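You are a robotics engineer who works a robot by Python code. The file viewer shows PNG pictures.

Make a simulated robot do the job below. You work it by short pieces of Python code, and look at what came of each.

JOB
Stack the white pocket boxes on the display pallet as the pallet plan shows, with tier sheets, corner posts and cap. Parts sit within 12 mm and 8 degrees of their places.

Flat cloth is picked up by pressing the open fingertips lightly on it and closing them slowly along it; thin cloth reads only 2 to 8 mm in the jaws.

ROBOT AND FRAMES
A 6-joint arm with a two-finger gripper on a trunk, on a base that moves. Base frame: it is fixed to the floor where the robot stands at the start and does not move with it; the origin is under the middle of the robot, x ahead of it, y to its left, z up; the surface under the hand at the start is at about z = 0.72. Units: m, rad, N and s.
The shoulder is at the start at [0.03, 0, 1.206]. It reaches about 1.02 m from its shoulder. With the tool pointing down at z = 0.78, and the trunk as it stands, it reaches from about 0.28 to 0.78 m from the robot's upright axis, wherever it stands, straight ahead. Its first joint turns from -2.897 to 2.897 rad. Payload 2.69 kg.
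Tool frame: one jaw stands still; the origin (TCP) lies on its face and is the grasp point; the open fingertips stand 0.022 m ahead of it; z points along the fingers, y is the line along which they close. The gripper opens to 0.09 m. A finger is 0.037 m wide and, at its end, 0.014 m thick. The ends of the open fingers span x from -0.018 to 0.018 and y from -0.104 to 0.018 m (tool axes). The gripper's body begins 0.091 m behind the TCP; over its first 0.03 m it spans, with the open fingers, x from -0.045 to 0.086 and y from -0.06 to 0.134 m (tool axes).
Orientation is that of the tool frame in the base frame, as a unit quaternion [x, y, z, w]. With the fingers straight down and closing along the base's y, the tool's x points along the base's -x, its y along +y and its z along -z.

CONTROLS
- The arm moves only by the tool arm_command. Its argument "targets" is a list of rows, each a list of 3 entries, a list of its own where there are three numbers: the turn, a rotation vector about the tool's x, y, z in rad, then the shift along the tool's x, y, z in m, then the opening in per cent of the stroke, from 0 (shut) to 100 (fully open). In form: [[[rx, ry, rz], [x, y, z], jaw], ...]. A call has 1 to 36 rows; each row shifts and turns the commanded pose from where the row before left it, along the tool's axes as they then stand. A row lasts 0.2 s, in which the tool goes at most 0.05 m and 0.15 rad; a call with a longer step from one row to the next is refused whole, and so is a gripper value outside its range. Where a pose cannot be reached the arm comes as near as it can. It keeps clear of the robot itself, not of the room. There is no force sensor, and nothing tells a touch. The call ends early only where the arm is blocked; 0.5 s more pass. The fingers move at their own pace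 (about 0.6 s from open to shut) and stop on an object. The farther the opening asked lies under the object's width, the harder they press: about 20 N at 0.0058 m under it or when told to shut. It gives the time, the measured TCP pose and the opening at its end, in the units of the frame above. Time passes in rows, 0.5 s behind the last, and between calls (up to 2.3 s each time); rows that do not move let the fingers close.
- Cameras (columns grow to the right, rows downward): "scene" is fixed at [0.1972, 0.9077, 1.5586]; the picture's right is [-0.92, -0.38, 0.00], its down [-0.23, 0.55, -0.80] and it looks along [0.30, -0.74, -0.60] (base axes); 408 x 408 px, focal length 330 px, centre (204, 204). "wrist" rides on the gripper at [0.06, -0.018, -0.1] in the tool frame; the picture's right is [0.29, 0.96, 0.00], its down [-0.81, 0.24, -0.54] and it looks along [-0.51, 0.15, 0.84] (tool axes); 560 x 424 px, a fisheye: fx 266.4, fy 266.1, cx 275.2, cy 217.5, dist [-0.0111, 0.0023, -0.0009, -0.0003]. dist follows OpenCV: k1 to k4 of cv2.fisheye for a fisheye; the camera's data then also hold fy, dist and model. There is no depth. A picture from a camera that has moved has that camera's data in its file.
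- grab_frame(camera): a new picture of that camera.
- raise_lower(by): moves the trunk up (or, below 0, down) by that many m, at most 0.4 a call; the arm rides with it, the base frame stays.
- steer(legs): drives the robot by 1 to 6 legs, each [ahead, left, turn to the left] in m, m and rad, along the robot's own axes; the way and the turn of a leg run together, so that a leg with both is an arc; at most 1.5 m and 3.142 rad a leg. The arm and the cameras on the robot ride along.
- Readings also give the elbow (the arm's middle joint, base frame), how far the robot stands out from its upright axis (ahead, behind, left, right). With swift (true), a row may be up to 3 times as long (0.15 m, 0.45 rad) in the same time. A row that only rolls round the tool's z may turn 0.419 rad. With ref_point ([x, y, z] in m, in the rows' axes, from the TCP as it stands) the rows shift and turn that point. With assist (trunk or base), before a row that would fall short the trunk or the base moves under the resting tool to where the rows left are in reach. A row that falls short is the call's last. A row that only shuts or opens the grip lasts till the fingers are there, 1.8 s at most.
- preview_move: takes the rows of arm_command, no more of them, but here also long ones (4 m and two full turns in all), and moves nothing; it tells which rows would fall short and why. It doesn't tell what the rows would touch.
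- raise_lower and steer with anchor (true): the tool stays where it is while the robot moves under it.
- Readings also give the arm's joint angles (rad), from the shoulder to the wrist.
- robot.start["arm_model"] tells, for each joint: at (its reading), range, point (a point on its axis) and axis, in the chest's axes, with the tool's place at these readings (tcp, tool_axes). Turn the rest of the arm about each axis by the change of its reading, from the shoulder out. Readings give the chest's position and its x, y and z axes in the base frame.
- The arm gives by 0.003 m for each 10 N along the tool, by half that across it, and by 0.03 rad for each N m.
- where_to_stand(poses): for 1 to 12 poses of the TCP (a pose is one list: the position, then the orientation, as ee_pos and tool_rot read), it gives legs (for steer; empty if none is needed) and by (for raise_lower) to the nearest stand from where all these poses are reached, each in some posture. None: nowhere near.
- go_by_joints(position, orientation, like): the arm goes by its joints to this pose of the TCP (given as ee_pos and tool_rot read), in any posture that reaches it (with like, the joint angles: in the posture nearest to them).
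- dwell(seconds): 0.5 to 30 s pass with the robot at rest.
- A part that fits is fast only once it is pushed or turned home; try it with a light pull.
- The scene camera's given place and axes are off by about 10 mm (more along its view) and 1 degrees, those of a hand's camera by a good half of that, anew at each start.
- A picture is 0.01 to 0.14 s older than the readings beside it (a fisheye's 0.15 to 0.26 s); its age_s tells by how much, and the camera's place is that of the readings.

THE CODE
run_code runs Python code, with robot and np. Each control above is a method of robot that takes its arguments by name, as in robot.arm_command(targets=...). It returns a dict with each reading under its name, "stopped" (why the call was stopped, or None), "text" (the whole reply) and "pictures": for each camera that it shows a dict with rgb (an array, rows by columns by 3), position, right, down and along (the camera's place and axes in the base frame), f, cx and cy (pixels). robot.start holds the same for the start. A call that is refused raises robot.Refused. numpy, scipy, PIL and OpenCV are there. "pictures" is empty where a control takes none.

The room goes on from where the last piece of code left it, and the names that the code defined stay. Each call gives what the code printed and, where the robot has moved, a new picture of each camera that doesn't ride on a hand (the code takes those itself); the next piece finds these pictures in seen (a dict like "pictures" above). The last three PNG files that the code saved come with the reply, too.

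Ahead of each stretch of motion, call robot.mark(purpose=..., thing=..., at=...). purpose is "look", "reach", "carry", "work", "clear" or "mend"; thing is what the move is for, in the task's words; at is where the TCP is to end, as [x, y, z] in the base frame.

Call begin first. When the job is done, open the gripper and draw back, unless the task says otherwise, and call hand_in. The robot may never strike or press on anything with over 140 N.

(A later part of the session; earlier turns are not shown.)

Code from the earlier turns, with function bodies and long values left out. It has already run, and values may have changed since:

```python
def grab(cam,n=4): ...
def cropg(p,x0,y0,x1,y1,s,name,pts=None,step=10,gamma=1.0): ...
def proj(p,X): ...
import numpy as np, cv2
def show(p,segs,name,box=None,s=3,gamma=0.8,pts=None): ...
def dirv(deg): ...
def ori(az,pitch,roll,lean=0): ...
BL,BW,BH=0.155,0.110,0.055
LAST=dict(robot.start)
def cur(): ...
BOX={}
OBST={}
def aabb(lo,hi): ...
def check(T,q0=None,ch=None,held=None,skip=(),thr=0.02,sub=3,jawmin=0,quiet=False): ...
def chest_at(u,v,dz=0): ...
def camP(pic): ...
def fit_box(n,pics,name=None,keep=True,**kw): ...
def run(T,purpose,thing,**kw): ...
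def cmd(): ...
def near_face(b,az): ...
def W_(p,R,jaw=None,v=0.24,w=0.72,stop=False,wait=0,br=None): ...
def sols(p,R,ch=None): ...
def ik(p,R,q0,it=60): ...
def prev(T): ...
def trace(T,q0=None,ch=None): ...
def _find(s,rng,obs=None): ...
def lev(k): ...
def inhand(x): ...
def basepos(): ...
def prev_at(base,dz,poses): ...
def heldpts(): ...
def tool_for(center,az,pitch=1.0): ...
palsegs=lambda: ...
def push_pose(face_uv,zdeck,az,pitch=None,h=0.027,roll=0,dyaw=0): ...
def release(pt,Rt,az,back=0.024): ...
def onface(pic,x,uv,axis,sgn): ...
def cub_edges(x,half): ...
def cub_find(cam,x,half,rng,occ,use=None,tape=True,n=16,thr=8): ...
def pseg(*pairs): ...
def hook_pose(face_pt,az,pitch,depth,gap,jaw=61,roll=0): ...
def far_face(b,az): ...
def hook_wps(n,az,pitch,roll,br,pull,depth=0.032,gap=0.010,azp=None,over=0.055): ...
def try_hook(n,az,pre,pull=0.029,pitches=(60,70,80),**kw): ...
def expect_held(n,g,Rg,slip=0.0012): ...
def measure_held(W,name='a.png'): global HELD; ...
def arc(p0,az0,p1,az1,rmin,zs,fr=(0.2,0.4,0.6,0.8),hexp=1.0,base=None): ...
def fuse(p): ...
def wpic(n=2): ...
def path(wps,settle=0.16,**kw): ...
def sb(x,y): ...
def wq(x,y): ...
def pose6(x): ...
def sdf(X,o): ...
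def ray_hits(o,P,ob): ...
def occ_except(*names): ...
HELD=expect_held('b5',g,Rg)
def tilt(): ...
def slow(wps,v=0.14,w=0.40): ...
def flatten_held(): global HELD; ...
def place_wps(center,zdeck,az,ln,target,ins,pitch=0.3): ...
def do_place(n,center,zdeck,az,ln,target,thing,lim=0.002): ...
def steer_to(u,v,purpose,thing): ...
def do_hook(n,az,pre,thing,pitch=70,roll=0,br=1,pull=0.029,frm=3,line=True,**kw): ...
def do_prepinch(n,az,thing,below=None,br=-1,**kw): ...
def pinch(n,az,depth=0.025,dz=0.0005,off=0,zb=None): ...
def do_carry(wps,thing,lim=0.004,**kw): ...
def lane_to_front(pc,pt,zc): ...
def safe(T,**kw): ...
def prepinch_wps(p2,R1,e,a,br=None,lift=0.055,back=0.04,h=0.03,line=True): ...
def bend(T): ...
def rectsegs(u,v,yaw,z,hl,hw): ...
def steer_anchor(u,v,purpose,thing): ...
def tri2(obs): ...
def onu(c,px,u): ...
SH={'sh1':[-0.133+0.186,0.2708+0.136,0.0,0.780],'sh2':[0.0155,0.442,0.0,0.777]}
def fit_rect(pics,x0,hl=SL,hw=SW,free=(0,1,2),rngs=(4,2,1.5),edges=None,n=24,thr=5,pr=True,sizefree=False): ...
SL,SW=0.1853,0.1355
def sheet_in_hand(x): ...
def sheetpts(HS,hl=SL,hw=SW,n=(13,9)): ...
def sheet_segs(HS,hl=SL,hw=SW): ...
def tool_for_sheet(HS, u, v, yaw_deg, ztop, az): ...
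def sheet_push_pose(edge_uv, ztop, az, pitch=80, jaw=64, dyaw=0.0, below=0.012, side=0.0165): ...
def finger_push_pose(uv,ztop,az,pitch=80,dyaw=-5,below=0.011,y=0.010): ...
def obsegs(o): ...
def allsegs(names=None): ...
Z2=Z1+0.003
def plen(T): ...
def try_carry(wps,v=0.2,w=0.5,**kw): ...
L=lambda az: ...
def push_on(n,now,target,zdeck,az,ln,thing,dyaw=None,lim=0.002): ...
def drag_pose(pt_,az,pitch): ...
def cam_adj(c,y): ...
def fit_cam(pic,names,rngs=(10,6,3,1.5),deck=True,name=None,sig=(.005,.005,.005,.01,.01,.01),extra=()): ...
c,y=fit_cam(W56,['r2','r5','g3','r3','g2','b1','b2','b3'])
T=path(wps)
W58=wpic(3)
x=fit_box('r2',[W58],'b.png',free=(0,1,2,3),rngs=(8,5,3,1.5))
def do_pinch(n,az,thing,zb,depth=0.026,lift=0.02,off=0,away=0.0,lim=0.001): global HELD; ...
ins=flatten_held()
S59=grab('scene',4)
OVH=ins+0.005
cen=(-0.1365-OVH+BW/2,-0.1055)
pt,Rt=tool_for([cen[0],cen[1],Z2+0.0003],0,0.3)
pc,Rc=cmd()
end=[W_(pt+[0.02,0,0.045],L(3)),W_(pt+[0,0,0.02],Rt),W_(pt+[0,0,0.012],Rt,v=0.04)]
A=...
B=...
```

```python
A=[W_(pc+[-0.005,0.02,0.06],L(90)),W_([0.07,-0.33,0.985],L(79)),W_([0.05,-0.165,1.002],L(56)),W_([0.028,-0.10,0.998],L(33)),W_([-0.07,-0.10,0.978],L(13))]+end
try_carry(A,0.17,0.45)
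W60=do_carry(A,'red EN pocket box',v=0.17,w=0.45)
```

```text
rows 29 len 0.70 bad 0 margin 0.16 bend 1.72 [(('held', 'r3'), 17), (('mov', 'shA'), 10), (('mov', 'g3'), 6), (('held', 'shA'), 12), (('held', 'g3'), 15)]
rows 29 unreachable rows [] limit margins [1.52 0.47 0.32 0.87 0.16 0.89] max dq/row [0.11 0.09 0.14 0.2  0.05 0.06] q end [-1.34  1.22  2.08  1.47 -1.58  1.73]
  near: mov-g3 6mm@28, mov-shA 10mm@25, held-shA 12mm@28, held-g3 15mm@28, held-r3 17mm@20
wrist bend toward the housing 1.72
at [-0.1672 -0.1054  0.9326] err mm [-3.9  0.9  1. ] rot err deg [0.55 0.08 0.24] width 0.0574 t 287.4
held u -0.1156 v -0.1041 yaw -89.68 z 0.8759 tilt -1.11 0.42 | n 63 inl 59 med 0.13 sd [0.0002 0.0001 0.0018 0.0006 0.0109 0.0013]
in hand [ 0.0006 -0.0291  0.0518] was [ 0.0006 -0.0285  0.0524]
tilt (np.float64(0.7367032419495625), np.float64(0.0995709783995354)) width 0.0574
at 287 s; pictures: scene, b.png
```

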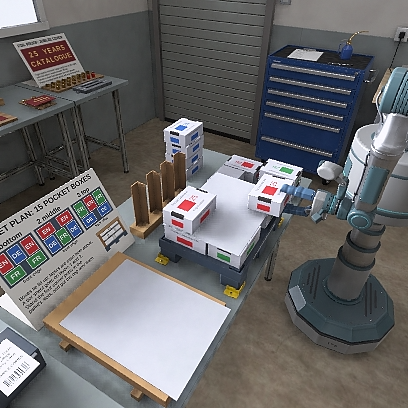

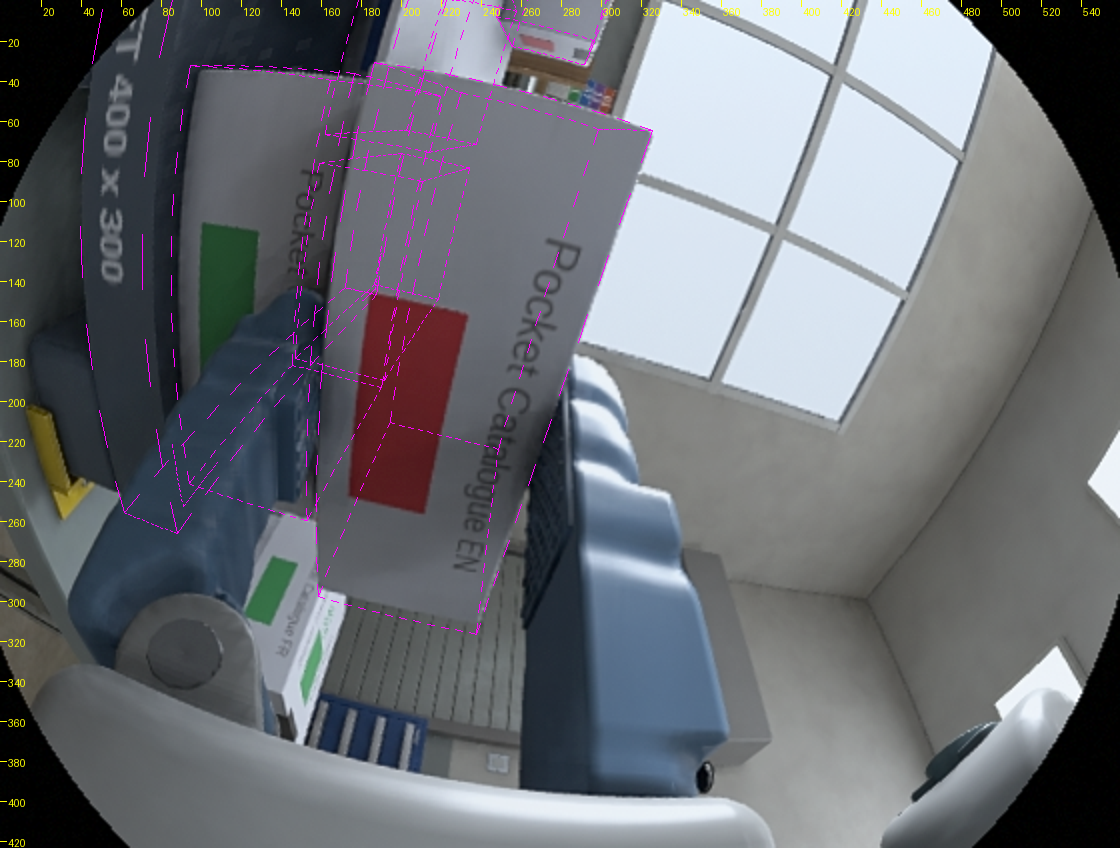

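```python
ins=flatten_held(); OVH=ins+0.005; cen=(-0.1365-OVH+BW/2,-0.1055)
W61,S61=do_place('r2',cen,Z2,0,BW,(0.085,-0.1055),'red EN pocket box')
cS61=camP(S61); BOX['r2'][3]=Z2+0.0015
fit_box('r2',[S61],None,keep=False,free=(0,1,2),rngs=(2,1.5))
fit_box('r3',[S61],None,keep=False,free=(0,1,2),rngs=(2,1.5))
xs=fit_rect([cS61],SH['sh1'],SL,SW,rngs=(1.0,0.9))
show(cS61,rectsegs(*SH['sh1'],SL,SW)+allsegs(['r3','r2']),'b.png',box=(150,150,300,275),s=8)
```

```text
rows 27 unreachable rows [] limit margins [1.42 0.81 0.26 1.32 0.42 1.26] max dq/row [0.04 0.06 0.04 0.07 0.08 0.21] q end [-1.18  0.8   2.21  1.45 -0.58 -0.22]
  near: mov-g3 6mm@2, mov-shA 13mm@1
rows 27 unreachable rows [] limit margins [1.42 0.81 0.26 1.32 0.42 1.26] max dq/row [0.04 0.06 0.04 0.07 0.08 0.21] q end [-1.18  0.8   2.21  1.45 -0.58 -0.22]
  near: mov-r2 8mm@26, fix-r2 11mm@26
rows 36 unreachable rows [] limit margins [1.42 0.81 0.26 1.32 0.42 1.26] max dq/row [0.06 0.06 0.05 0.07 0.08 0.2 ] q end [-0.77  0.88  1.92  1.38 -0.45 -0.6 ]
  near: fix-shA 10mm@28, mov-shA 10mm@28, fix-g3 13mm@28, fix-r5 13mm@32, mov-g3 13mm@28, mov-r5 13mm@32, fix-b5 15mm@32
at [ 0.0026 -0.0748  0.9013] err mm [-1.1  1.9  1.8] rot err deg [ 0.29  0.08 -0.04] width 0.0551 t 295.2
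r2 u 0.0820 v -0.1081 yaw 87.21 z 0.8670 tilt -0.59 1.12 | n 51 inl 42 med 0.19 sd [0.0004 0.0004 0.0119 0.0002 0.0027 0.0054]
r2 u 0.0842 v -0.1063 yaw 90.01 z 0.8646 tilt 0.00 0.00 | n 87 inl 79 med 0.12 sd [0.0003 0.0007 0.0054]
r3 u 0.0866 v 0.1026 yaw 90.13 z 0.8646 tilt 0.00 0.00 | n 103 inl 89 med 0.16 sd [0.0003 0.0004 0.0046]
rect u 0.0032 v 0.0017 yaw -90.55 z 0.8631 half 0.1853 0.1355 | n 57 inl 50 med 0.24 [(0, 10), (1, 17), (2, 11), (3, 19)]
at 295 s; pictures: scene, a.png, b.png
```

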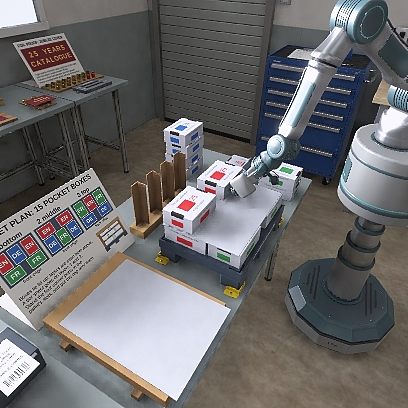

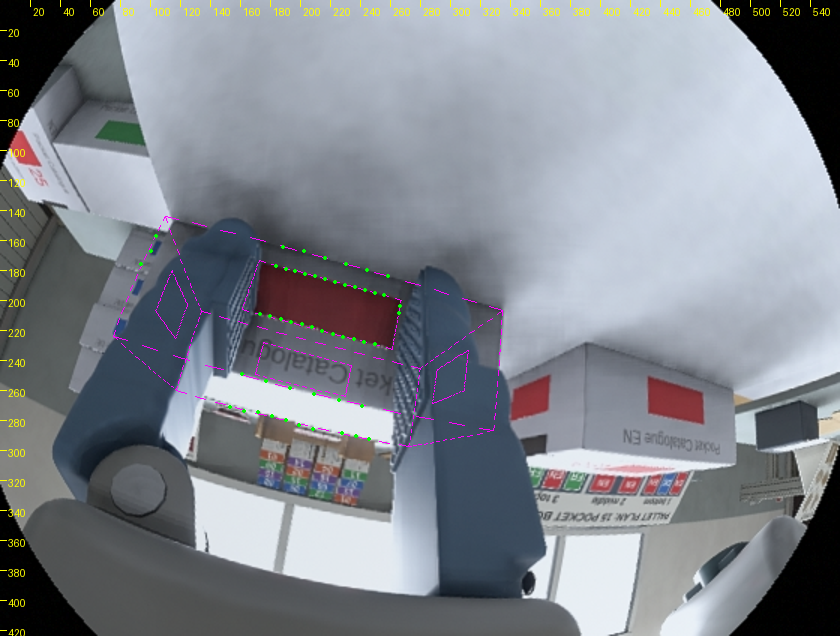

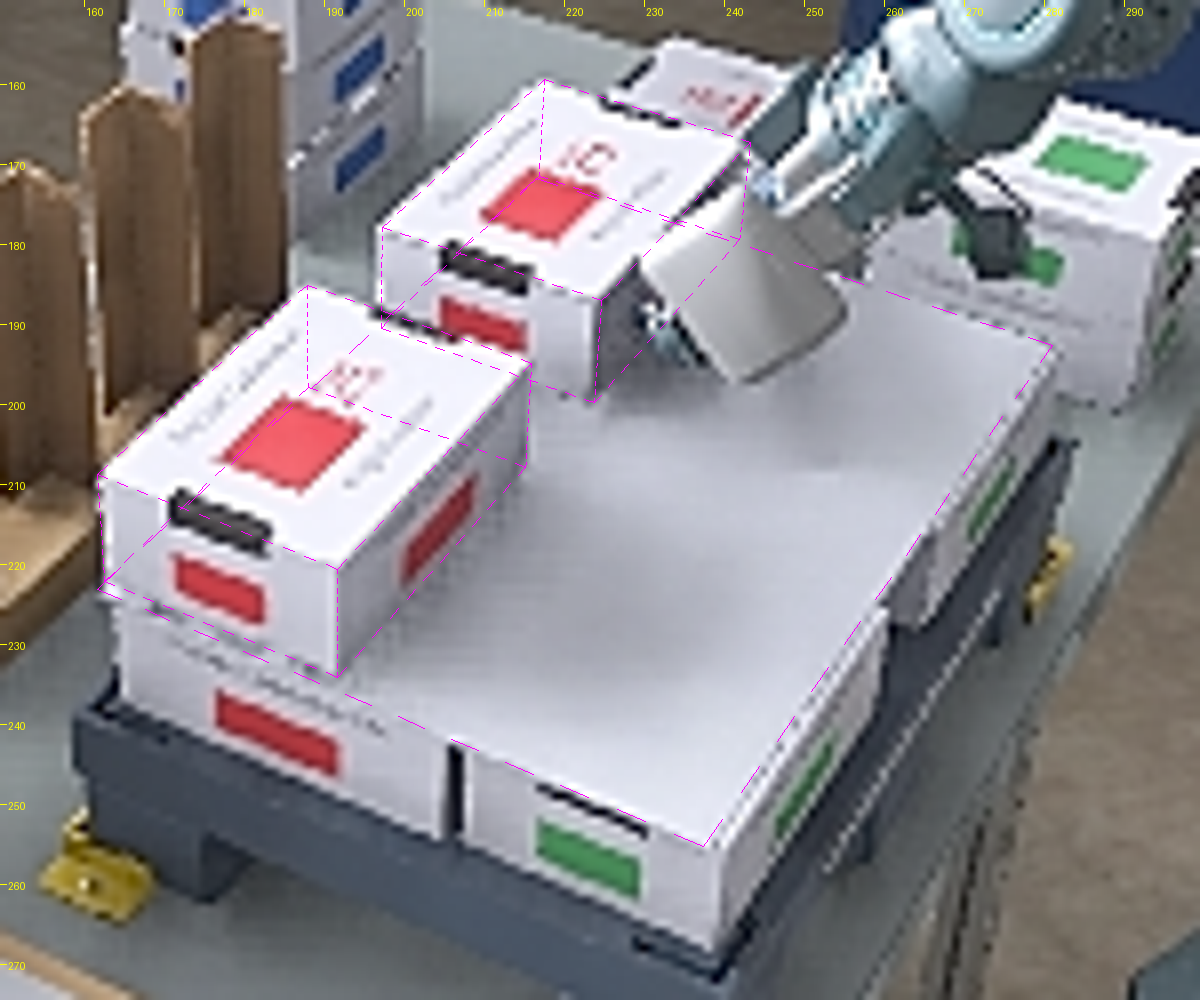

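```python
BOX['r2']=[0.0838,-0.1062,np.pi/2,Z2+0.0015]
pc,Rc=cmd(); d=dirv(0); RL=ori(0,0,90)
wps=[W_(pc-d*0.012+[0,0,0.010],Rc,v=0.1),W_([-0.08,-0.04,0.925],ori(0,38,35),40),W_([-0.165,-0.005,0.89],ori(0,10,82),20),W_([-0.172,0,Z2+0.007],RL,18,v=0.1),W_([-0.162,0,Z2+0.0055],RL,18,v=0.04)]
T=path(wps); safe(T,frm=2)
r=run(T,'reach','tier sheet')
W62=wpic(3); c62=camP(W62); S62=grab('scene',4); cS62=camP(S62)
c,y=fit_cam(W62,['g3','g4','r2','r3'],rngs=(5,3,1.5))
show(c,rectsegs(*SH['sh1'],SL,SW)+palsegs()+allsegs(['g3','g4','r2','r3']),'a.png',s=2)
xs=fit_rect([cS62],SH['sh1'],SL,SW,rngs=(1.0,0.9))
```

```text
rows 18 unreachable rows [] limit margins [1.49 0.67 0.54 1.36 0.44 1.51] max dq/row [0.06 0.08 0.07 0.06 0.09 0.21] q end [-1.35  1.39  1.66  1.49 -1.56  1.49]
  near: mov-g3 -5mm@9, mov-shA -1mm@9, fix-shA 10mm@17, mov-g4 13mm@17, fix-g4 16mm@17, fix-g3 16mm@17
Traceback (most recent call last):
  File "code147", line 5, in <module>
    T=path(wps); safe(T,frm=2)
                 ~~~~^^^^^^^^^
  File "code83", line 6, in safe
    _safe(T,**kw); m=bend(T)
    ~~~~~^^^^^^^^
RuntimeError: plan refused by my own check
at 295 s; pictures: scene
```

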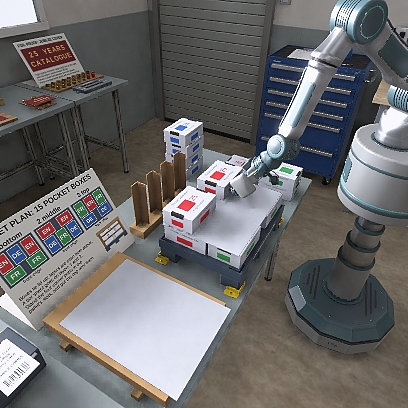

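```python
wps=[W_(pc-d*0.012+[0,0,0.010],Rc,v=0.1),W_([-0.085,-0.035,0.935],ori(0,38,35),35),W_([-0.17,-0.002,0.912],ori(0,12,80),18),W_([-0.174,0,Z2+0.008],RL,18,v=0.12),W_([-0.163,0,Z2+0.0055],RL,18,v=0.04)]
T=path(wps); safe(T,frm=2)
r=run(T,'reach','tier sheet')
W62=wpic(3); c62=camP(W62); S62=grab('scene',4); cS62=camP(S62)
c,y=fit_cam(W62,['g3','g4','r2','r3'],rngs=(5,3,1.5))
show(c,rectsegs(*SH['sh1'],SL,SW)+palsegs()+allsegs(['g3','g4','r2','r3']),'a.png',s=2)
xs=fit_rect([cS62],SH['sh1'],SL,SW,rngs=(1.0,0.9))
```

```text
rows 19 unreachable rows [] limit margins [1.49 0.67 0.54 1.35 0.44 1.51] max dq/row [0.06 0.1  0.08 0.05 0.1  0.19] q end [-1.36  1.39  1.66  1.49 -1.56  1.49]
  near: mov-shA 9mm@10, mov-g3 10mm@10, fix-shA 11mm@18, mov-g4 13mm@18, fix-g4 16mm@18, fix-g3 16mm@18, fix-r2 20mm@2
at [-0.162  -0.0019  0.8678] err mm [ 1.  -1.9 -0.8] rot err deg [ 0.31 -0.38  0.31] width 0.0172 t 299.9
cam shift mm [-3.   0.4 -0.9] rot deg [-0.05 -0.13  0.04] sd mm [0.2 0.2 0.2] [(50, 0.26), (38, 0.47), (21, 0.86), (36, 0.08), (16, 1.13)]
rect u 0.0032 v 0.0016 yaw -90.59 z 0.8631 half 0.1853 0.1355 | n 58 inl 51 med 0.23 [(0, 10), (1, 16), (2, 12), (3, 20)]
at 300 s; pictures: scene, a.png
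```

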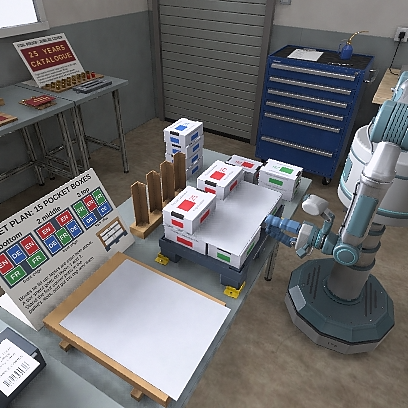

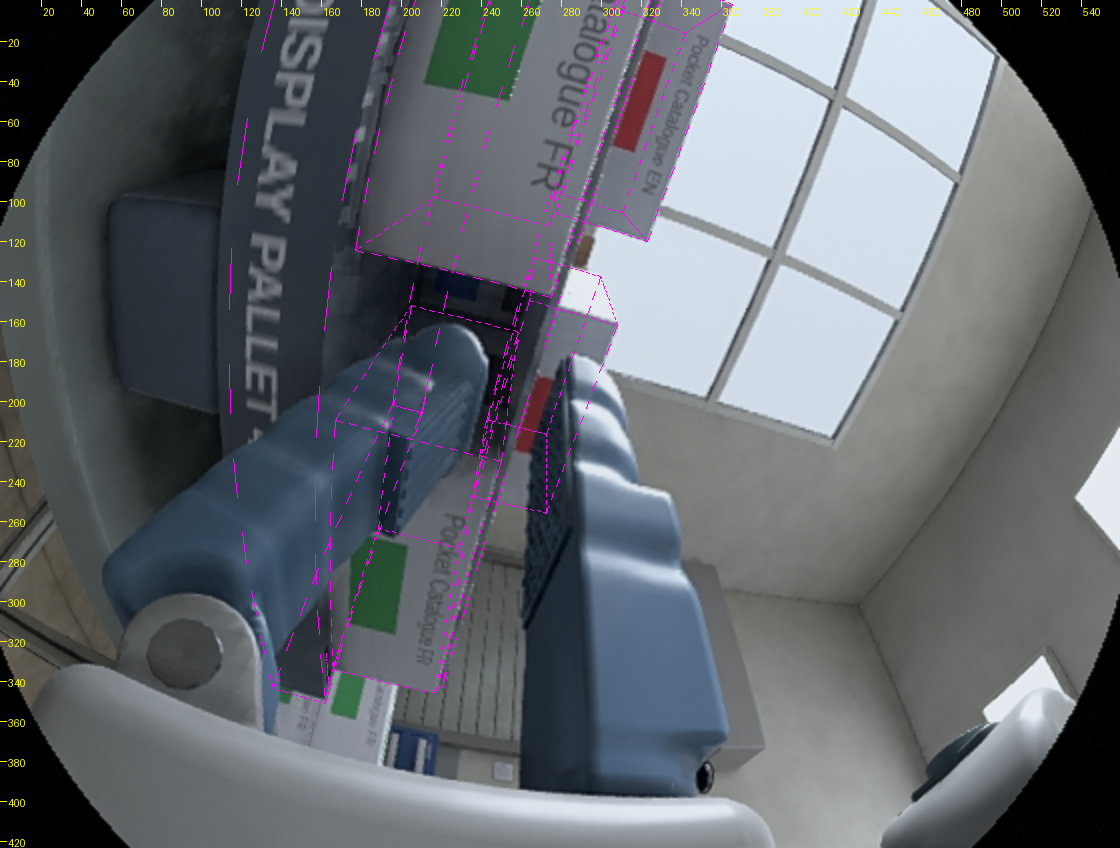

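```python
cropg(W62,235,140,295,230,11,'a.png',gamma=0.7)
for z in (0.858,0.860,0.862,0.864): print(z,proj(c,np.array([[-0.131,0.015,z],[-0.131,-0.005,z]])))
```

```text
0.858 [[265.3872 164.4199]
 [256.5654 193.9985]]
0.86 [[268.7512 165.312 ]
 [259.7547 194.8022]]
0.862 [[272.1062 166.2077]
 [262.9373 195.6061]]
0.864 [[275.4513 167.1065]
 [266.1122 196.4101]]
at 300 s; pictures: a.png
```

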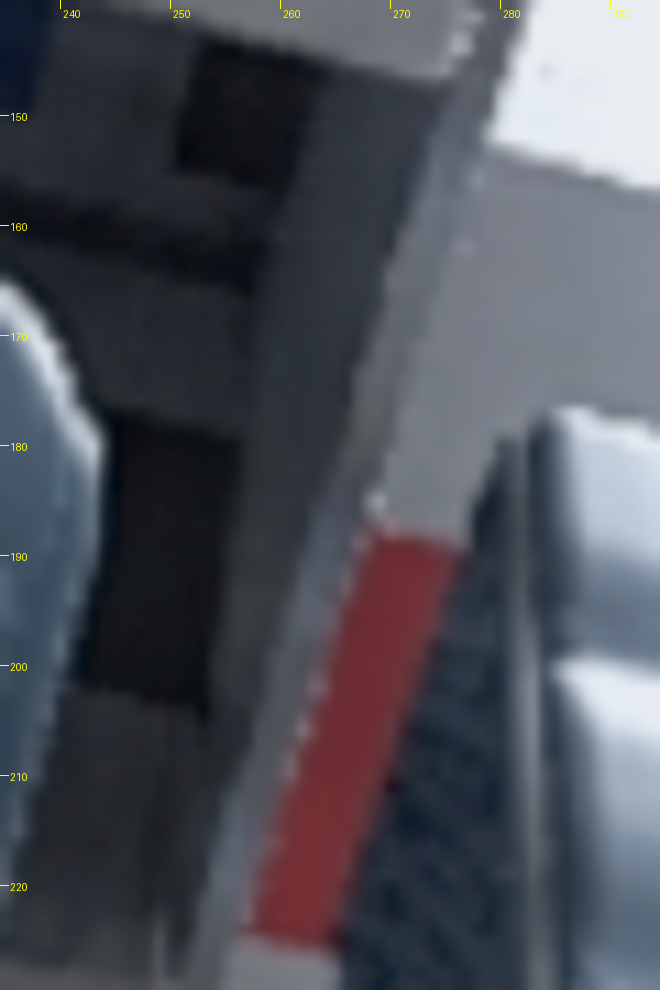

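```python
g=np.array([-0.137,-0.0003,0.8648]); R3=ori(0.35,0,90); g2_=g+[-0.0052,-0.0012,0]
wps=[W_(g+[-0.008,0,0.003],RL,18,v=0.06),W_(g+[0,0,0.0025],RL,18,v=0.04),W_(g,RL,18,v=0.02,stop=True),W_(g,RL,0,wait=0.3),W_(g2_,R3,0,v=0.012,stop=True)]
T=path(wps); check(T,skip=('shA',)); print(prev(T))
r=run(T,'work','tier sheet')
W63=wpic(3); S63=grab('scene',4); cS63=camP(S63)
xs=fit_rect([cS63],[0.0,0.001,np.radians(-90.2),Z2],SL,SW,rngs=(1.0,0.9))
for n in ('r2','r3'): fit_box(n,[S63],None,keep=True,free=(0,1,2),rngs=(2,2,1.5))
for n in ('g3','g4','r4'): fit_box(n,[S63],None,keep=False,free=(0,1,2),rngs=(2,1.5))
show(cS63,rectsegs(*xs)+allsegs(['r3','r2']),'b.png',box=(150,150,300,275),s=8)
```

```text
rows 13 unreachable rows [] limit margins [1.51 0.66 0.9  1.38 0.44 1.51] max dq/row [0.02 0.   0.01 0.02 0.   0.  ] q end [-1.31  1.4   1.66  1.44 -1.56  1.49]
  near: mov-g3 8mm@12, mov-g4 9mm@4, fix-g3 10mm@12, fix-g4 11mm@5, mov-pallet 13mm@4
every row is in reach
at [-0.1426 -0.0017  0.8658] err mm [-0.4 -0.2  1. ] rot err deg [-0.05 -0.06  0.42] width 0.0 t 302.9
rect u -0.0018 v 0.0014 yaw -90.05 z 0.8631 half 0.1853 0.1355 | n 76 inl 70 med 0.20 [(0, 21), (1, 18), (2, 16), (3, 21)]
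r2 u 0.0847 v -0.1066 yaw 89.84 z 0.8646 tilt 0.00 0.00 | n 88 inl 79 med 0.12 sd [0.0003 0.0007 0.006 ]
r3 u 0.0872 v 0.1027 yaw 90.15 z 0.8646 tilt 0.00 0.00 | n 101 inl 87 med 0.13 sd [0.0003 0.0004 0.0045]
g3 u -0.0814 v -0.1069 yaw 89.07 z 0.8051 tilt 0.00 0.00 | n 45 inl 33 med 0.18 sd [0.0004 0.0021 0.0072]
g4 u -0.0819 v 0.1044 yaw 89.62 z 0.8051 tilt 0.00 0.00 | n 73 inl 73 med 0.11 sd [0.0003 0.0004 0.0041]
r4 u 0.0563 v 0.1304 yaw -0.30 z 0.8051 tilt 0.00 0.00 | n 50 inl 40 med 0.10 sd [0.0007 0.0004 0.0079]
at 303 s; pictures: scene, b.png
```

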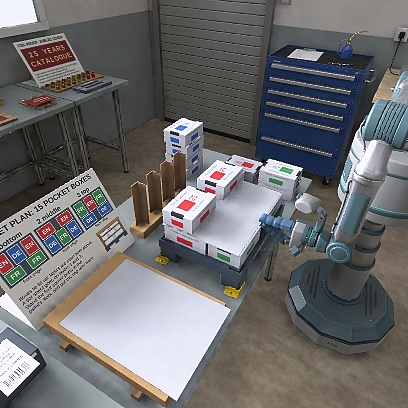

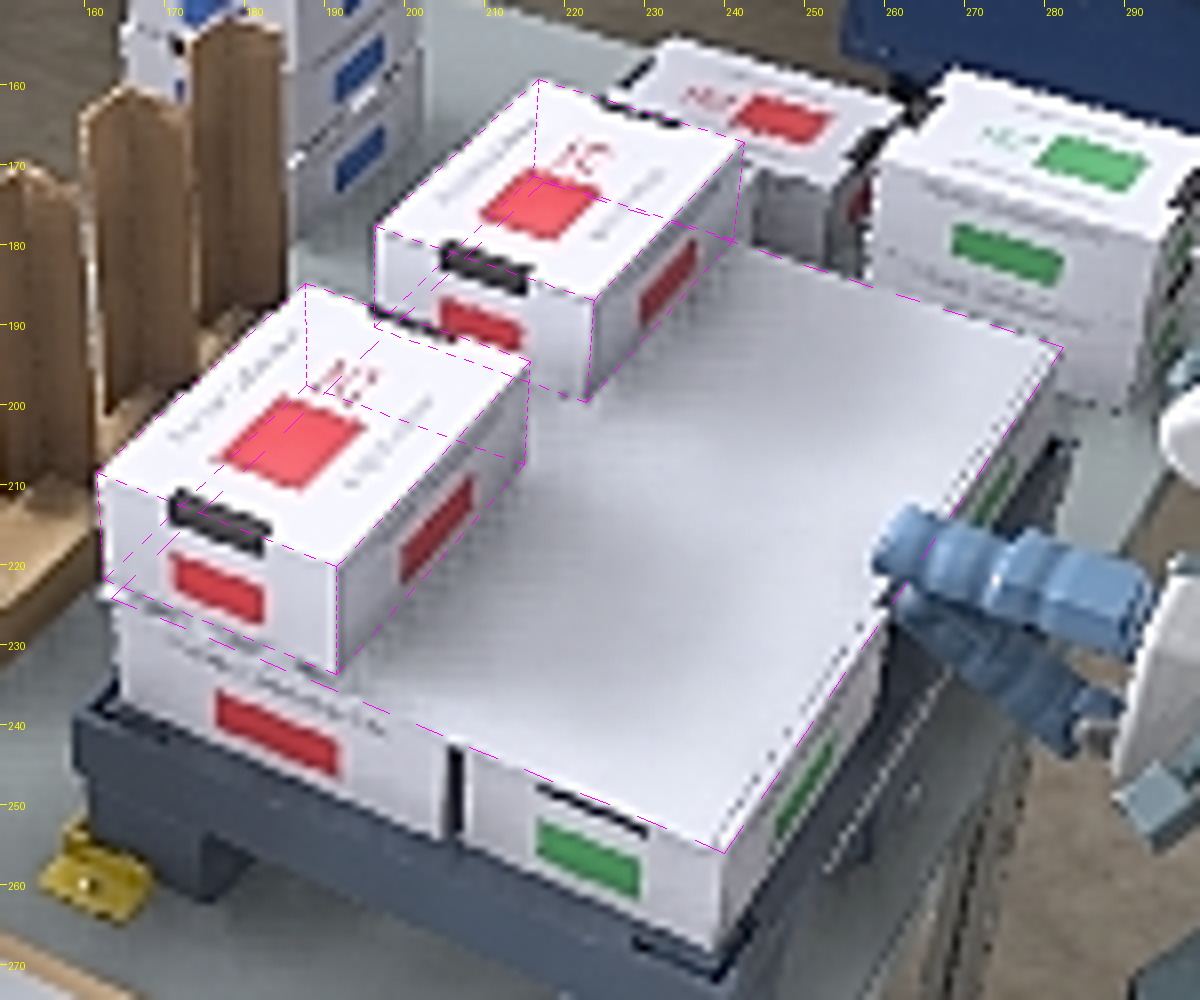

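```python
cropg(W63,215,130,325,250,8,'a.png',gamma=0.7)
c,y=fit_cam(W63,['g3','g4','r2','r3'],rngs=(5,3,1.5))
print(cur(),LAST['width']); print(r['text']); print(len(T[0]),T[2])
cropg(S63,245,195,300,250,14,'b.png')
```

```text
cam shift mm [ 0.7  1.4 -1.7] rot deg [ 0.17 -0.25 -0.34] sd mm [0.2 0.2 0.1] [(42, 0.25), (37, 0.42), (15, 0.49), (33, 0.09), (4, 0.52)]
(array([-0.1428, -0.0021,  0.8654]), array([[-0.0139, -0.0024,  0.9999],
       [ 0.9999, -0.    ,  0.0139],
       [-0.    ,  1.    ,  0.0024]])) 0.0
time: 302.9
ee_pos: [0.3137, 0.0541, 0.8658]
tool_rot: [0.526, 0.472, 0.472, 0.527]
width: 0.0
joint angles: [-1.316, 1.398, 0.0, 1.663, 1.436, -1.564, 1.494]
elbow: [0.0582, 0.0106, 1.2373]
joints allow a turn about the tool's z of: [1.396, -4.363]
trunk travel left (down, up): [-0.275, 0.265]
robot x, y, heading: [-0.0701, -0.3885, 0.011]
stands out: [0.411, 0.27, 0.536, 0.27]
chest position: [-0.0668, -0.3811, 1.2063]
chest axes: [[0.9999, 0.0107, -0.0014], [-0.0107, 0.9999, -0.0032], [0.0014, 0.0032, 1.0]]
14 [18.     18.     18.     18.     18.     18.     15.7201  6.9231  0.1249  0.      0.      0.      0.      0.    ]
at 303 s; pictures: a.png, b.png
```

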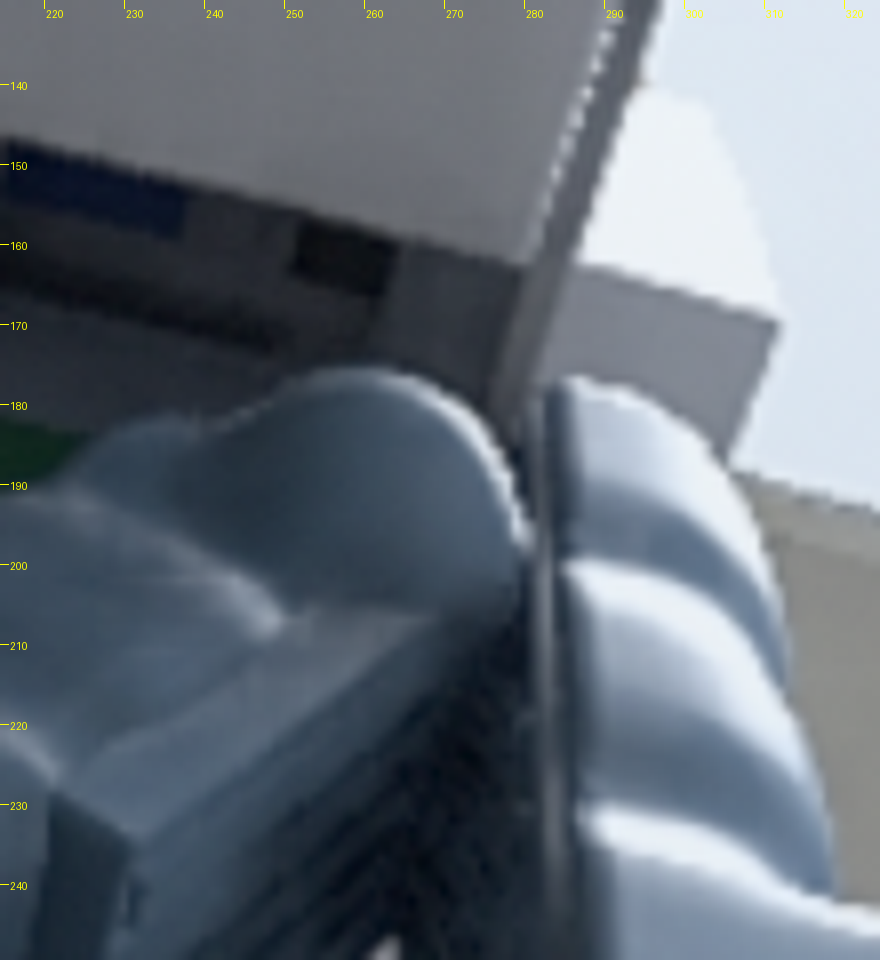

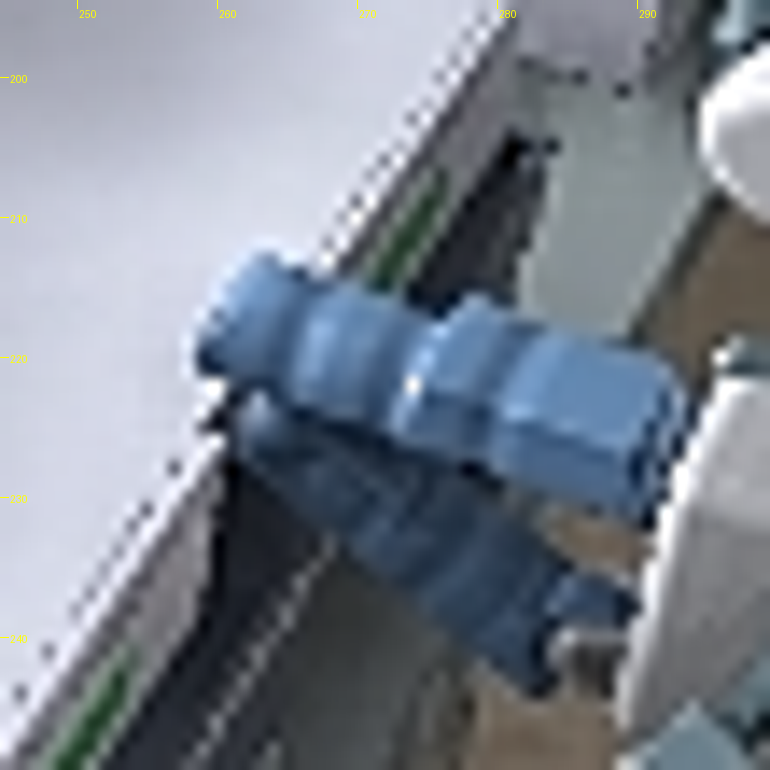

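```python
pc,Rc=cmd()
g=np.array([-0.1245,-0.0008,0.8648]); g2_=g+[-0.0055,-0.0012,0]
wps=[W_(pc+[0,0,0.002],RL,16,v=0.02,wait=0.25),W_(g+[0,0,0.0025],RL,16,v=0.04),W_(g,RL,16,v=0.02,stop=True),W_(g,RL,0,wait=0.4),W_(g2_,R3,0,v=0.012,stop=True)]
T=path(wps); check(T,skip=('shA',)); print(prev(T),T[2])
r=run(T,'mend','tier sheet')
W64=wpic(3); S64=grab('scene',4); cS64=camP(S64)
for n in ('r2','r3'): fit_box(n,[S64],None,keep=True,free=(0,1,2),rngs=(2,2,1.5))
for n in ('g3','g4','r4'): fit_box(n,[S64],None,keep=False,free=(0,1,2),rngs=(2,1.5))
xs=fit_rect([cS64],[0.0,0.001,np.radians(-90.2),Z2],SL,SW,rngs=(1.0,0.9))
show(cS64,rectsegs(*xs)+allsegs(['r3','r2']),'b.png',box=(150,150,300,275),s=8)
```

```text
rows 15 unreachable rows [] limit margins [1.55 0.66 0.91 1.42 0.45 1.51] max dq/row [0.01 0.   0.01 0.01 0.   0.  ] q end [-1.29  1.4   1.65  1.41 -1.56  1.49]
  near: mov-g3 8mm@1, fix-g3 9mm@14, mov-g4 10mm@6, fix-g4 11mm@6, mov-pallet 13mm@6
every row is in reach [ 0.      5.5579 13.618  16.     16.     16.     16.     15.9759 10.2737  2.2376  0.      0.      0.      0.      0.      0.    ]
at [-0.1278 -0.0028  0.8649] err mm [ 2.2 -0.8  0.1] rot err deg [-0.16 -0.18  0.42] width 0.0031 t 306.6
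r2 u 0.0836 v -0.1064 yaw 90.43 z 0.8646 tilt 0.00 0.00 | n 86 inl 73 med 0.14 sd [0.0003 0.0007 0.0057]
r3 u 0.0838 v 0.1024 yaw 90.39 z 0.8646 tilt 0.00 0.00 | n 102 inl 91 med 0.17 sd [0.0003 0.0004 0.0045]
g3 u -0.0812 v -0.1137 yaw 89.86 z 0.8051 tilt 0.00 0.00 | n 52 inl 41 med 0.21 sd [0.0004 0.001  0.0076]
g4 u -0.0818 v 0.1044 yaw 89.52 z 0.8051 tilt 0.00 0.00 | n 74 inl 74 med 0.13 sd [0.0003 0.0004 0.0042]
r4 u 0.0564 v 0.1305 yaw -0.07 z 0.8051 tilt 0.00 0.00 | n 50 inl 38 med 0.13 sd [0.0007 0.0004 0.0082]
rect u -0.0017 v 0.0003 yaw -89.94 z 0.8631 half 0.1853 0.1355 | n 76 inl 63 med 0.24 [(0, 23), (1, 19), (2, 13), (3, 21)]
at 307 s; pictures: scene, b.png
```

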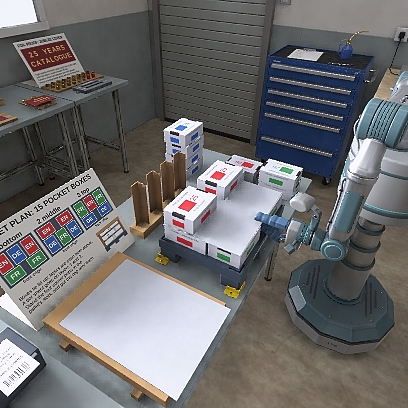

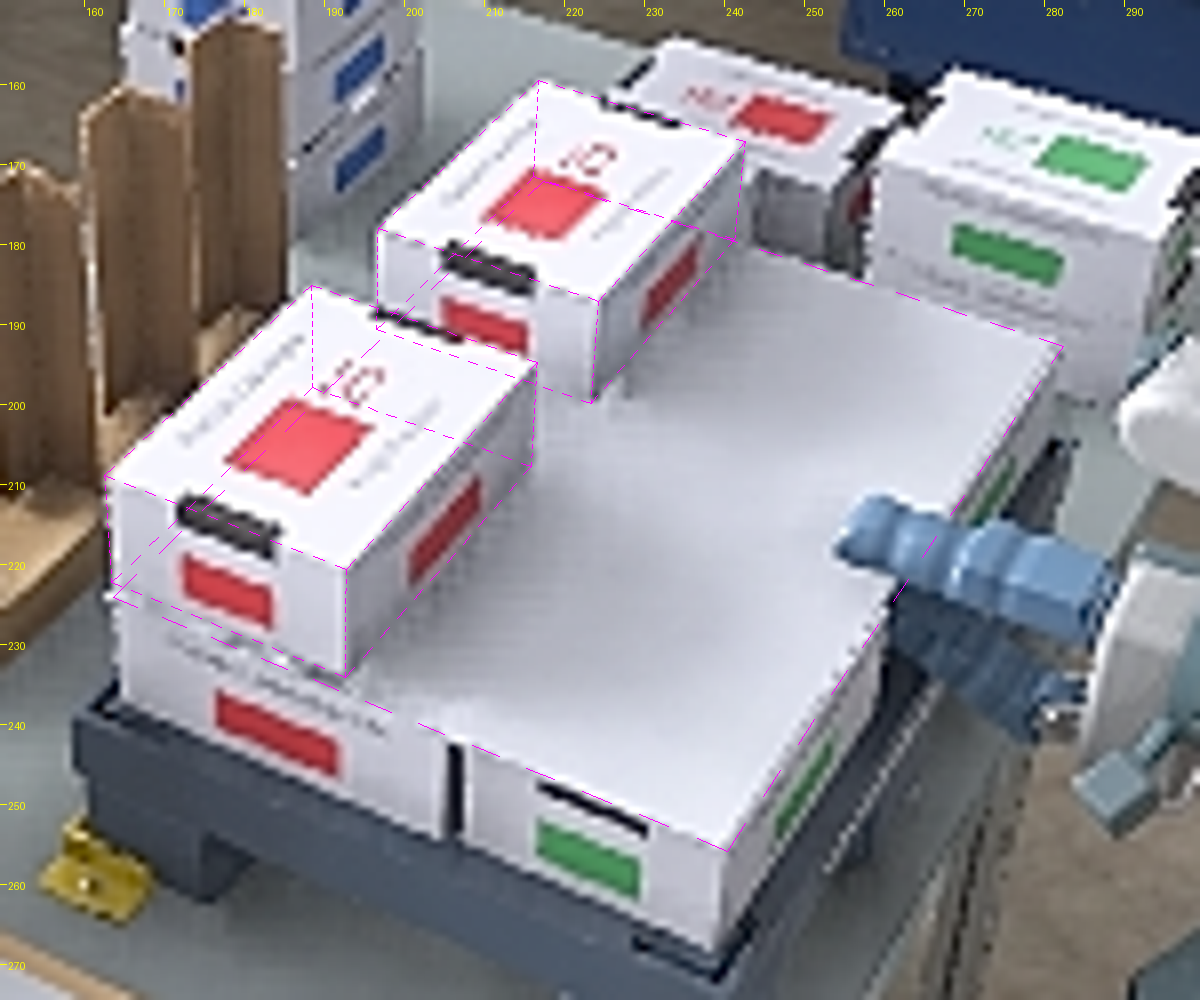

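```python
def qs(p,R,ch):
    return [np.round(q,2).tolist() for q in sols(np.array(p,float),R,ch)]
for base,dz in [((-0.40,-0.47),0),((-0.40,-0.42),0),((-0.40,-0.36),0)]:
    ch=chest_at(*base,dz); print(base,dz)
    for n in ('b4','b3','b2'):
        for pit in (50,60):
            h,p2,R1=hook_wps(n,0,pit,0,None,0.034,depth=0.024)
            print('  hook',n,pit,qs(h[0]['p'],R1,ch)[:2],qs(h[1]['p'],R1,ch)[:2])
    print('  pinch b4',qs((0.27,-0.328,0.95),L(0),ch),'b3',qs((0.26,-0.328,0.893),L(0),ch))
    print('  right placing',qs((-0.058,-0.212,0.92),L(90),ch),qs((-0.058,-0.255,0.93),L(90),ch))
    print('  push',qs(*push_pose(np.array([-0.058,-0.24,0]),Z2,90,dyaw=2.7),ch),qs(*push_pose(np.array([-0.058,0.073,0]),Z2,90,dyaw=2.7),ch))
    print('  pinch g2',qs((-0.061,-0.515,0.838),L(90),ch))
    h,p2,R1=hook_wps('g2',90,60,0,None,0.034); print('  hook g2',qs(h[1]['p'],R1,ch))
```

```text
(-0.4, -0.47) 0
  hook b4 50 [[-0.12, 1.06, 1.11, -0.49, 0.32, 0.66], [-0.12, 1.06, 1.11, 2.65, -0.32, -2.49]] [[-0.12, 1.15, 1.09, -0.61, 0.27, 0.78], [-0.12, 1.15, 1.09, 2.53, -0.27, -2.36]]
  hook b4 60 [[-0.1, 1.14, 0.88, -0.19, 0.62, 0.36]] [[-0.1, 1.22, 0.87, -0.21, 0.55, 0.38]]
  hook b3 50 [[-0.12, 1.13, 1.14, -0.69, 0.24, 0.87], [-0.12, 1.13, 1.14, 2.45, -0.24, -2.28]] [[-0.12, 1.23, 1.1, -0.86, 0.2, 1.04], [-0.12, 1.23, 1.1, 2.28, -0.2, -2.1]]
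  hook b3 60 [[-0.11, 1.19, 0.94, -0.23, 0.51, 0.41]] [[-0.11, 1.29, 0.9, -0.26, 0.46, 0.43]]
  hook b2 50 [[-0.12, 1.24, 1.08, -0.83, 0.21, 1.01], [-0.12, 1.24, 1.08, 2.31, -0.21, -2.13]] [[-0.12, 1.35, 1.01, -0.97, 0.19, 1.15], [-0.12, 1.35, 1.01, 2.17, -0.19, -1.99]]
  hook b2 60 [[-0.11, 1.3, 0.88, -0.25, 0.47, 0.43]] [[-0.11, 1.41, 0.79, -0.27, 0.44, 0.45]]
  pinch b4 [[-0.2, 1.18, 1.97, -2.82, 1.58, -1.57], [-0.2, 1.18, 1.97, 0.32, -1.58, 1.58]] b3 [[-0.21, 1.32, 1.89, -2.81, 1.64, -1.55], [-0.21, 1.32, 1.89, 0.33, -1.64, 1.6]]
  right placing [[0.08, 1.28, 2.2, 1.61, 1.59, -1.91], [0.08, 1.28, 2.2, -1.53, -1.59, 1.24]] [[0.22, 1.25, 2.22, 1.48, 1.54, -1.9], [0.22, 1.25, 2.22, -1.66, -1.54, 1.25]]
  push [[-0.08, 0.77, 2.51, 1.92, 0.65, 2.91], [-0.08, 0.77, 2.51, -1.23, -0.65, -0.23]] [[-0.79, 0.85, 2.01, 2.04, 0.44, -2.7], [-0.79, 0.85, 2.01, -1.1, -0.44, 0.45]]
  pinch g2 [[0.88, 1.46, 1.75, 0.82, 1.53, -1.61], [0.88, 1.46, 1.75, -2.32, -1.53, 1.53]]
  hook g2 [[0.01, 0.96, 2.48, 2.12, 0.62, 2.62], [0.01, 0.96, 2.48, -1.02, -0.62, -0.52]]
(-0.4, -0.42) 0
  hook b4 50 [[-0.05, 1.04, 1.17, -0.41, 0.27, 0.52], [-0.05, 1.04, 1.17, 2.73, -0.27, -2.62]] [[-0.05, 1.12, 1.15, -0.54, 0.21, 0.66], [-0.05, 1.12, 1.15, 2.6, -0.21, -2.48]]
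  hook b4 60 [[-0.04, 1.11, 0.95, -0.15, 0.57, 0.26]] [[-0.04, 1.19, 0.94, -0.16, 0.5, 0.28]]
  hook b3 50 [[-0.05, 1.1, 1.2, -0.63, 0.19, 0.76], [-0.05, 1.1, 1.2, 2.51, -0.18, -2.38]] [[-0.05, 1.2, 1.16, -0.86, 0.14, 0.99], [-0.05, 1.2, 1.16, 2.28, -0.14, -2.15]]
  hook b3 60 [[-0.04, 1.16, 1.01, -0.18, 0.47, 0.3]] [[-0.04, 1.25, 0.97, -0.2, 0.41, 0.33]]
  hook b2 50 [[-0.05, 1.21, 1.14, -0.83, 0.15, 0.96], [-0.05, 1.21, 1.14, 2.31, -0.15, -2.18]] [[-0.05, 1.32, 1.07, -1.06, 0.13, 1.19], [-0.05, 1.32, 1.07, 2.08, -0.13, -1.95]]
  hook b2 60 [[-0.04, 1.27, 0.95, -0.2, 0.42, 0.33]] [[-0.04, 1.37, 0.87, -0.22, 0.39, 0.35]]
  pinch b4 [[-0.09, 1.18, 2.01, 0.21, -1.61, 1.58]] b3 [[-0.09, 1.32, 1.93, 0.22, -1.67, 1.6]]
  right placing [[0.24, 1.28, 2.2, 1.46, 1.53, -1.9], [0.24, 1.28, 2.2, -1.68, -1.53, 1.24]] [[0.37, 1.25, 2.2, 1.33, 1.5, -1.86], [0.37, 1.25, 2.2, -1.81, -1.5, 1.28]]
  push [[0.09, 0.77, 2.53, 1.78, 0.63, 2.87], [0.09, 0.77, 2.53, -1.36, -0.63, -0.27]] [[-0.72, 0.82, 2.13, 2.11, 0.49, -2.85], [-0.72, 0.82, 2.13, -1.03, -0.49, 0.3]]
  pinch g2 [[0.95, 1.47, 1.64, 0.74, 1.6, -1.55], [0.95, 1.47, 1.64, -2.4, -1.6, 1.6]]
  hook g2 [[0.19, 0.96, 2.48, 1.99, 0.58, 2.57], [0.19, 0.96, 2.48, -1.15, -0.58, -0.57]]
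(-0.4, -0.36) 0
  hook b4 50 [[0.04, 1.02, 1.21, -0.23, 0.23, 0.29]] [[0.04, 1.11, 1.19, -0.33, 0.16, 0.39], [0.04, 1.11, 1.19, 2.81, -0.16, -2.75]]
  hook b4 60 [[0.04, 1.08, 1.0, -0.07, 0.54, 0.13]] [[0.04, 1.17, 0.99, -0.08, 0.47, 0.14]]
  hook b3 50 [[0.04, 1.09, 1.24, -0.41, 0.13, 0.47], [0.04, 1.09, 1.24, 2.73, -0.13, -2.67]] [[0.04, 1.18, 1.2, 2.45, -0.08, -2.39], [0.04, 1.18, 1.2, -0.69, 0.08, 0.75]]
  hook b3 60 [[0.04, 1.14, 1.05, -0.09, 0.43, 0.16]] [[0.04, 1.23, 1.02, -0.11, 0.37, 0.17]]
  hook b2 50 [[0.03, 1.19, 1.18, -0.66, 0.09, 0.72], [0.04, 1.19, 1.18, 2.49, -0.09, -2.42]] []
  hook b2 60 [[0.04, 1.24, 1.0, -0.11, 0.38, 0.17]] [[0.04, 1.35, 0.93, -0.12, 0.35, 0.19]]
  pinch b4 [[0.06, 1.18, 2.03, 0.06, -1.64, 1.58]] b3 [[0.06, 1.32, 1.95, 0.07, -1.7, 1.58]]
  right placing [[0.42, 1.27, 2.17, 1.28, 1.49, -1.85], [0.42, 1.27, 2.17, -1.86, -1.48, 1.29]] [[0.54, 1.24, 2.15, 1.16, 1.47, -1.8], [0.54, 1.24, 2.15, -1.98, -1.47, 1.35]]
  push [[0.29, 0.77, 2.52, 1.57, 0.6, 2.89], [0.29, 0.77, 2.52, -1.58, -0.6, -0.26]] [[-0.61, 0.79, 2.25, 2.14, 0.56, -3.0], [-0.61, 0.79, 2.25, -1.0, -0.56, 0.15]]
  pinch g2 [[1.03, 1.49, 1.5, 0.66, 1.7, -1.47], [1.03, 1.49, 1.5, -2.48, -1.7, 1.67]]
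  hook g2 [[0.4, 0.96, 2.46, 1.78, 0.51, 2.59], [0.4, 0.96, 2.46, -1.36, -0.51, -0.55]]
at 307 s; pictures: none, as the robot has not moved
```

```python
pc,Rc=cmd()
g=pc+[-0.0026,0,0]
wps=[W_(g,Rc,0,v=0.012,stop=True),W_(g,Rc,18,wait=0.35),W_(g+[-0.004,0,0.003],Rc,v=0.04),W_(g+[-0.04,0,0.005],Rc,v=0.12),W_(g+[-0.045,-0.01,0.05],ori(0,8,82),35),W_([-0.10,-0.07,0.985],ori(0,24,58),55),W_([-0.03,-0.13,1.02],ori(0,32,40),61)]
T=path(wps); check(T,frm=7); print(prev(T),bend(T))
```

```text
rows 18 unreachable rows [] limit margins [1.5  0.66 0.31 1.36 0.45 1.51] max dq/row [0.1  0.11 0.11 0.07 0.09 0.16] q end [-0.9   0.66  2.25  1.17 -0.91  0.45]
  near: fix-shA 4mm@7, mov-g3 7mm@7, fix-g3 10mm@7, mov-shA 12mm@8, mov-g4 12mm@7, fix-g4 15mm@7, mov-pallet 17mm@7
every row is in reach 1.5603925790112267
at 307 s; pictures: scene
```

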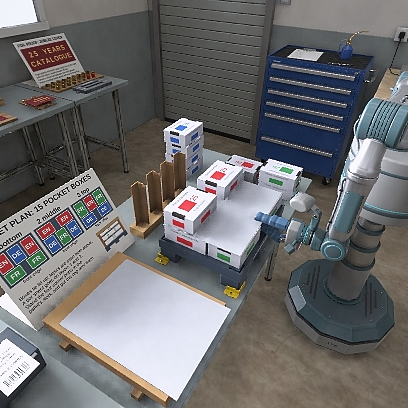

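```python
r=run(T,'clear','tier sheet')
BN=(-0.415,-0.46)
r=steer_to(*BN,'reach','blue DE pocket box')
S65=grab('scene',4); cS65=camP(S65)
for n in ('r2','r3'): fit_box(n,[S65],None,keep=True,free=(0,1,2),rngs=(2,2,1.5))
for n in ('g3','g4','r4','b4','b3','g2','r1'): fit_box(n,[S65],None,keep=False,free=(0,1,2),rngs=(2,1.5))
xs=fit_rect([cS65],[0.0,0.001,np.radians(-90.0),Z2],SL,SW,rngs=(1.0,0.9))
show(cS65,rectsegs(*xs)+allsegs(['r3','r2']),'b.png',box=(150,150,300,275),s=8)
```

```text
at [-0.0324 -0.1277  1.0211] err mm [-2.4  2.3  1.1] rot err deg [ 0.03 -0.09  0.24] width 0.0544 t 311.0
time: 312.5
ee_pos: [0.4656, -0.0628, 1.021]
tool_rot: [0.348, 0.802, 0.139, 0.465]
width: 0.0544
joint angles: [-0.911, 0.654, 0.0, 2.253, 1.185, -0.911, 0.445]
elbow: [0.1884, -0.1417, 1.5048]
trunk travel left (down, up): [-0.275, 0.265]
robot x, y, heading: [-0.0163, -0.3623, 0.007]
stands out: [0.509, 0.27, 0.43, 0.27]
chest position: [-0.0085, -0.3621, 1.2058]
chest axes: [[0.9999, 0.0106, -0.002], [-0.0106, 0.9999, -0.0019], [0.0019, 0.0019, 1.0]]
base [-0.4193 -0.4553  0.    ]
r2 u 0.0791 v -0.1065 yaw 89.82 z 0.8646 tilt 0.00 0.00 | n 92 inl 78 med 0.15 sd [0.0003 0.0007 0.0057]
r3 u 0.0804 v 0.1025 yaw 90.30 z 0.8646 tilt 0.00 0.00 | n 100 inl 90 med 0.11 sd [0.0003 0.0004 0.0044]
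g3 u -0.0819 v -0.1077 yaw 89.83 z 0.8051 tilt 0.00 0.00 | n 45 inl 40 med 0.08 sd [0.0003 0.0017 0.0066]
g4 u -0.0822 v 0.1045 yaw 89.61 z 0.8051 tilt 0.00 0.00 | n 74 inl 73 med 0.10 sd [0.0002 0.0004 0.0041]
r4 u 0.0564 v 0.1302 yaw -0.31 z 0.8051 tilt 0.00 0.00 | n 50 inl 40 med 0.12 sd [0.0007 0.0004 0.0077]
b4 u 0.3863 v -0.3279 yaw 90.76 z 0.8905 tilt 0.00 0.00 | n 106 inl 95 med 0.14 sd [0.0005 0.0007 0.0068]
b3 u 0.3812 v -0.3309 yaw 91.50 z 0.8340 tilt 0.00 0.00 | n 69 inl 54 med 0.24 sd [0.0007 0.001  0.0081]
g2 u -0.0617 v -0.3998 yaw -0.44 z 0.7775 tilt 0.00 0.00 | n 96 inl 87 med 0.20 sd [0.0004 0.0007 0.0074]
r1 u 0.1315 v -0.4443 yaw -0.14 z 0.7210 tilt 0.00 0.00 | n 38 inl 30 med 0.19 sd [0.0007 0.0018 0.0123]
rect u -0.0025 v 0.0006 yaw -89.98 z 0.8631 half 0.1853 0.1355 | n 73 inl 70 med 0.11 [(0, 24), (1, 18), (2, 10), (3, 21)]
at 313 s; pictures: scene, b.png
```

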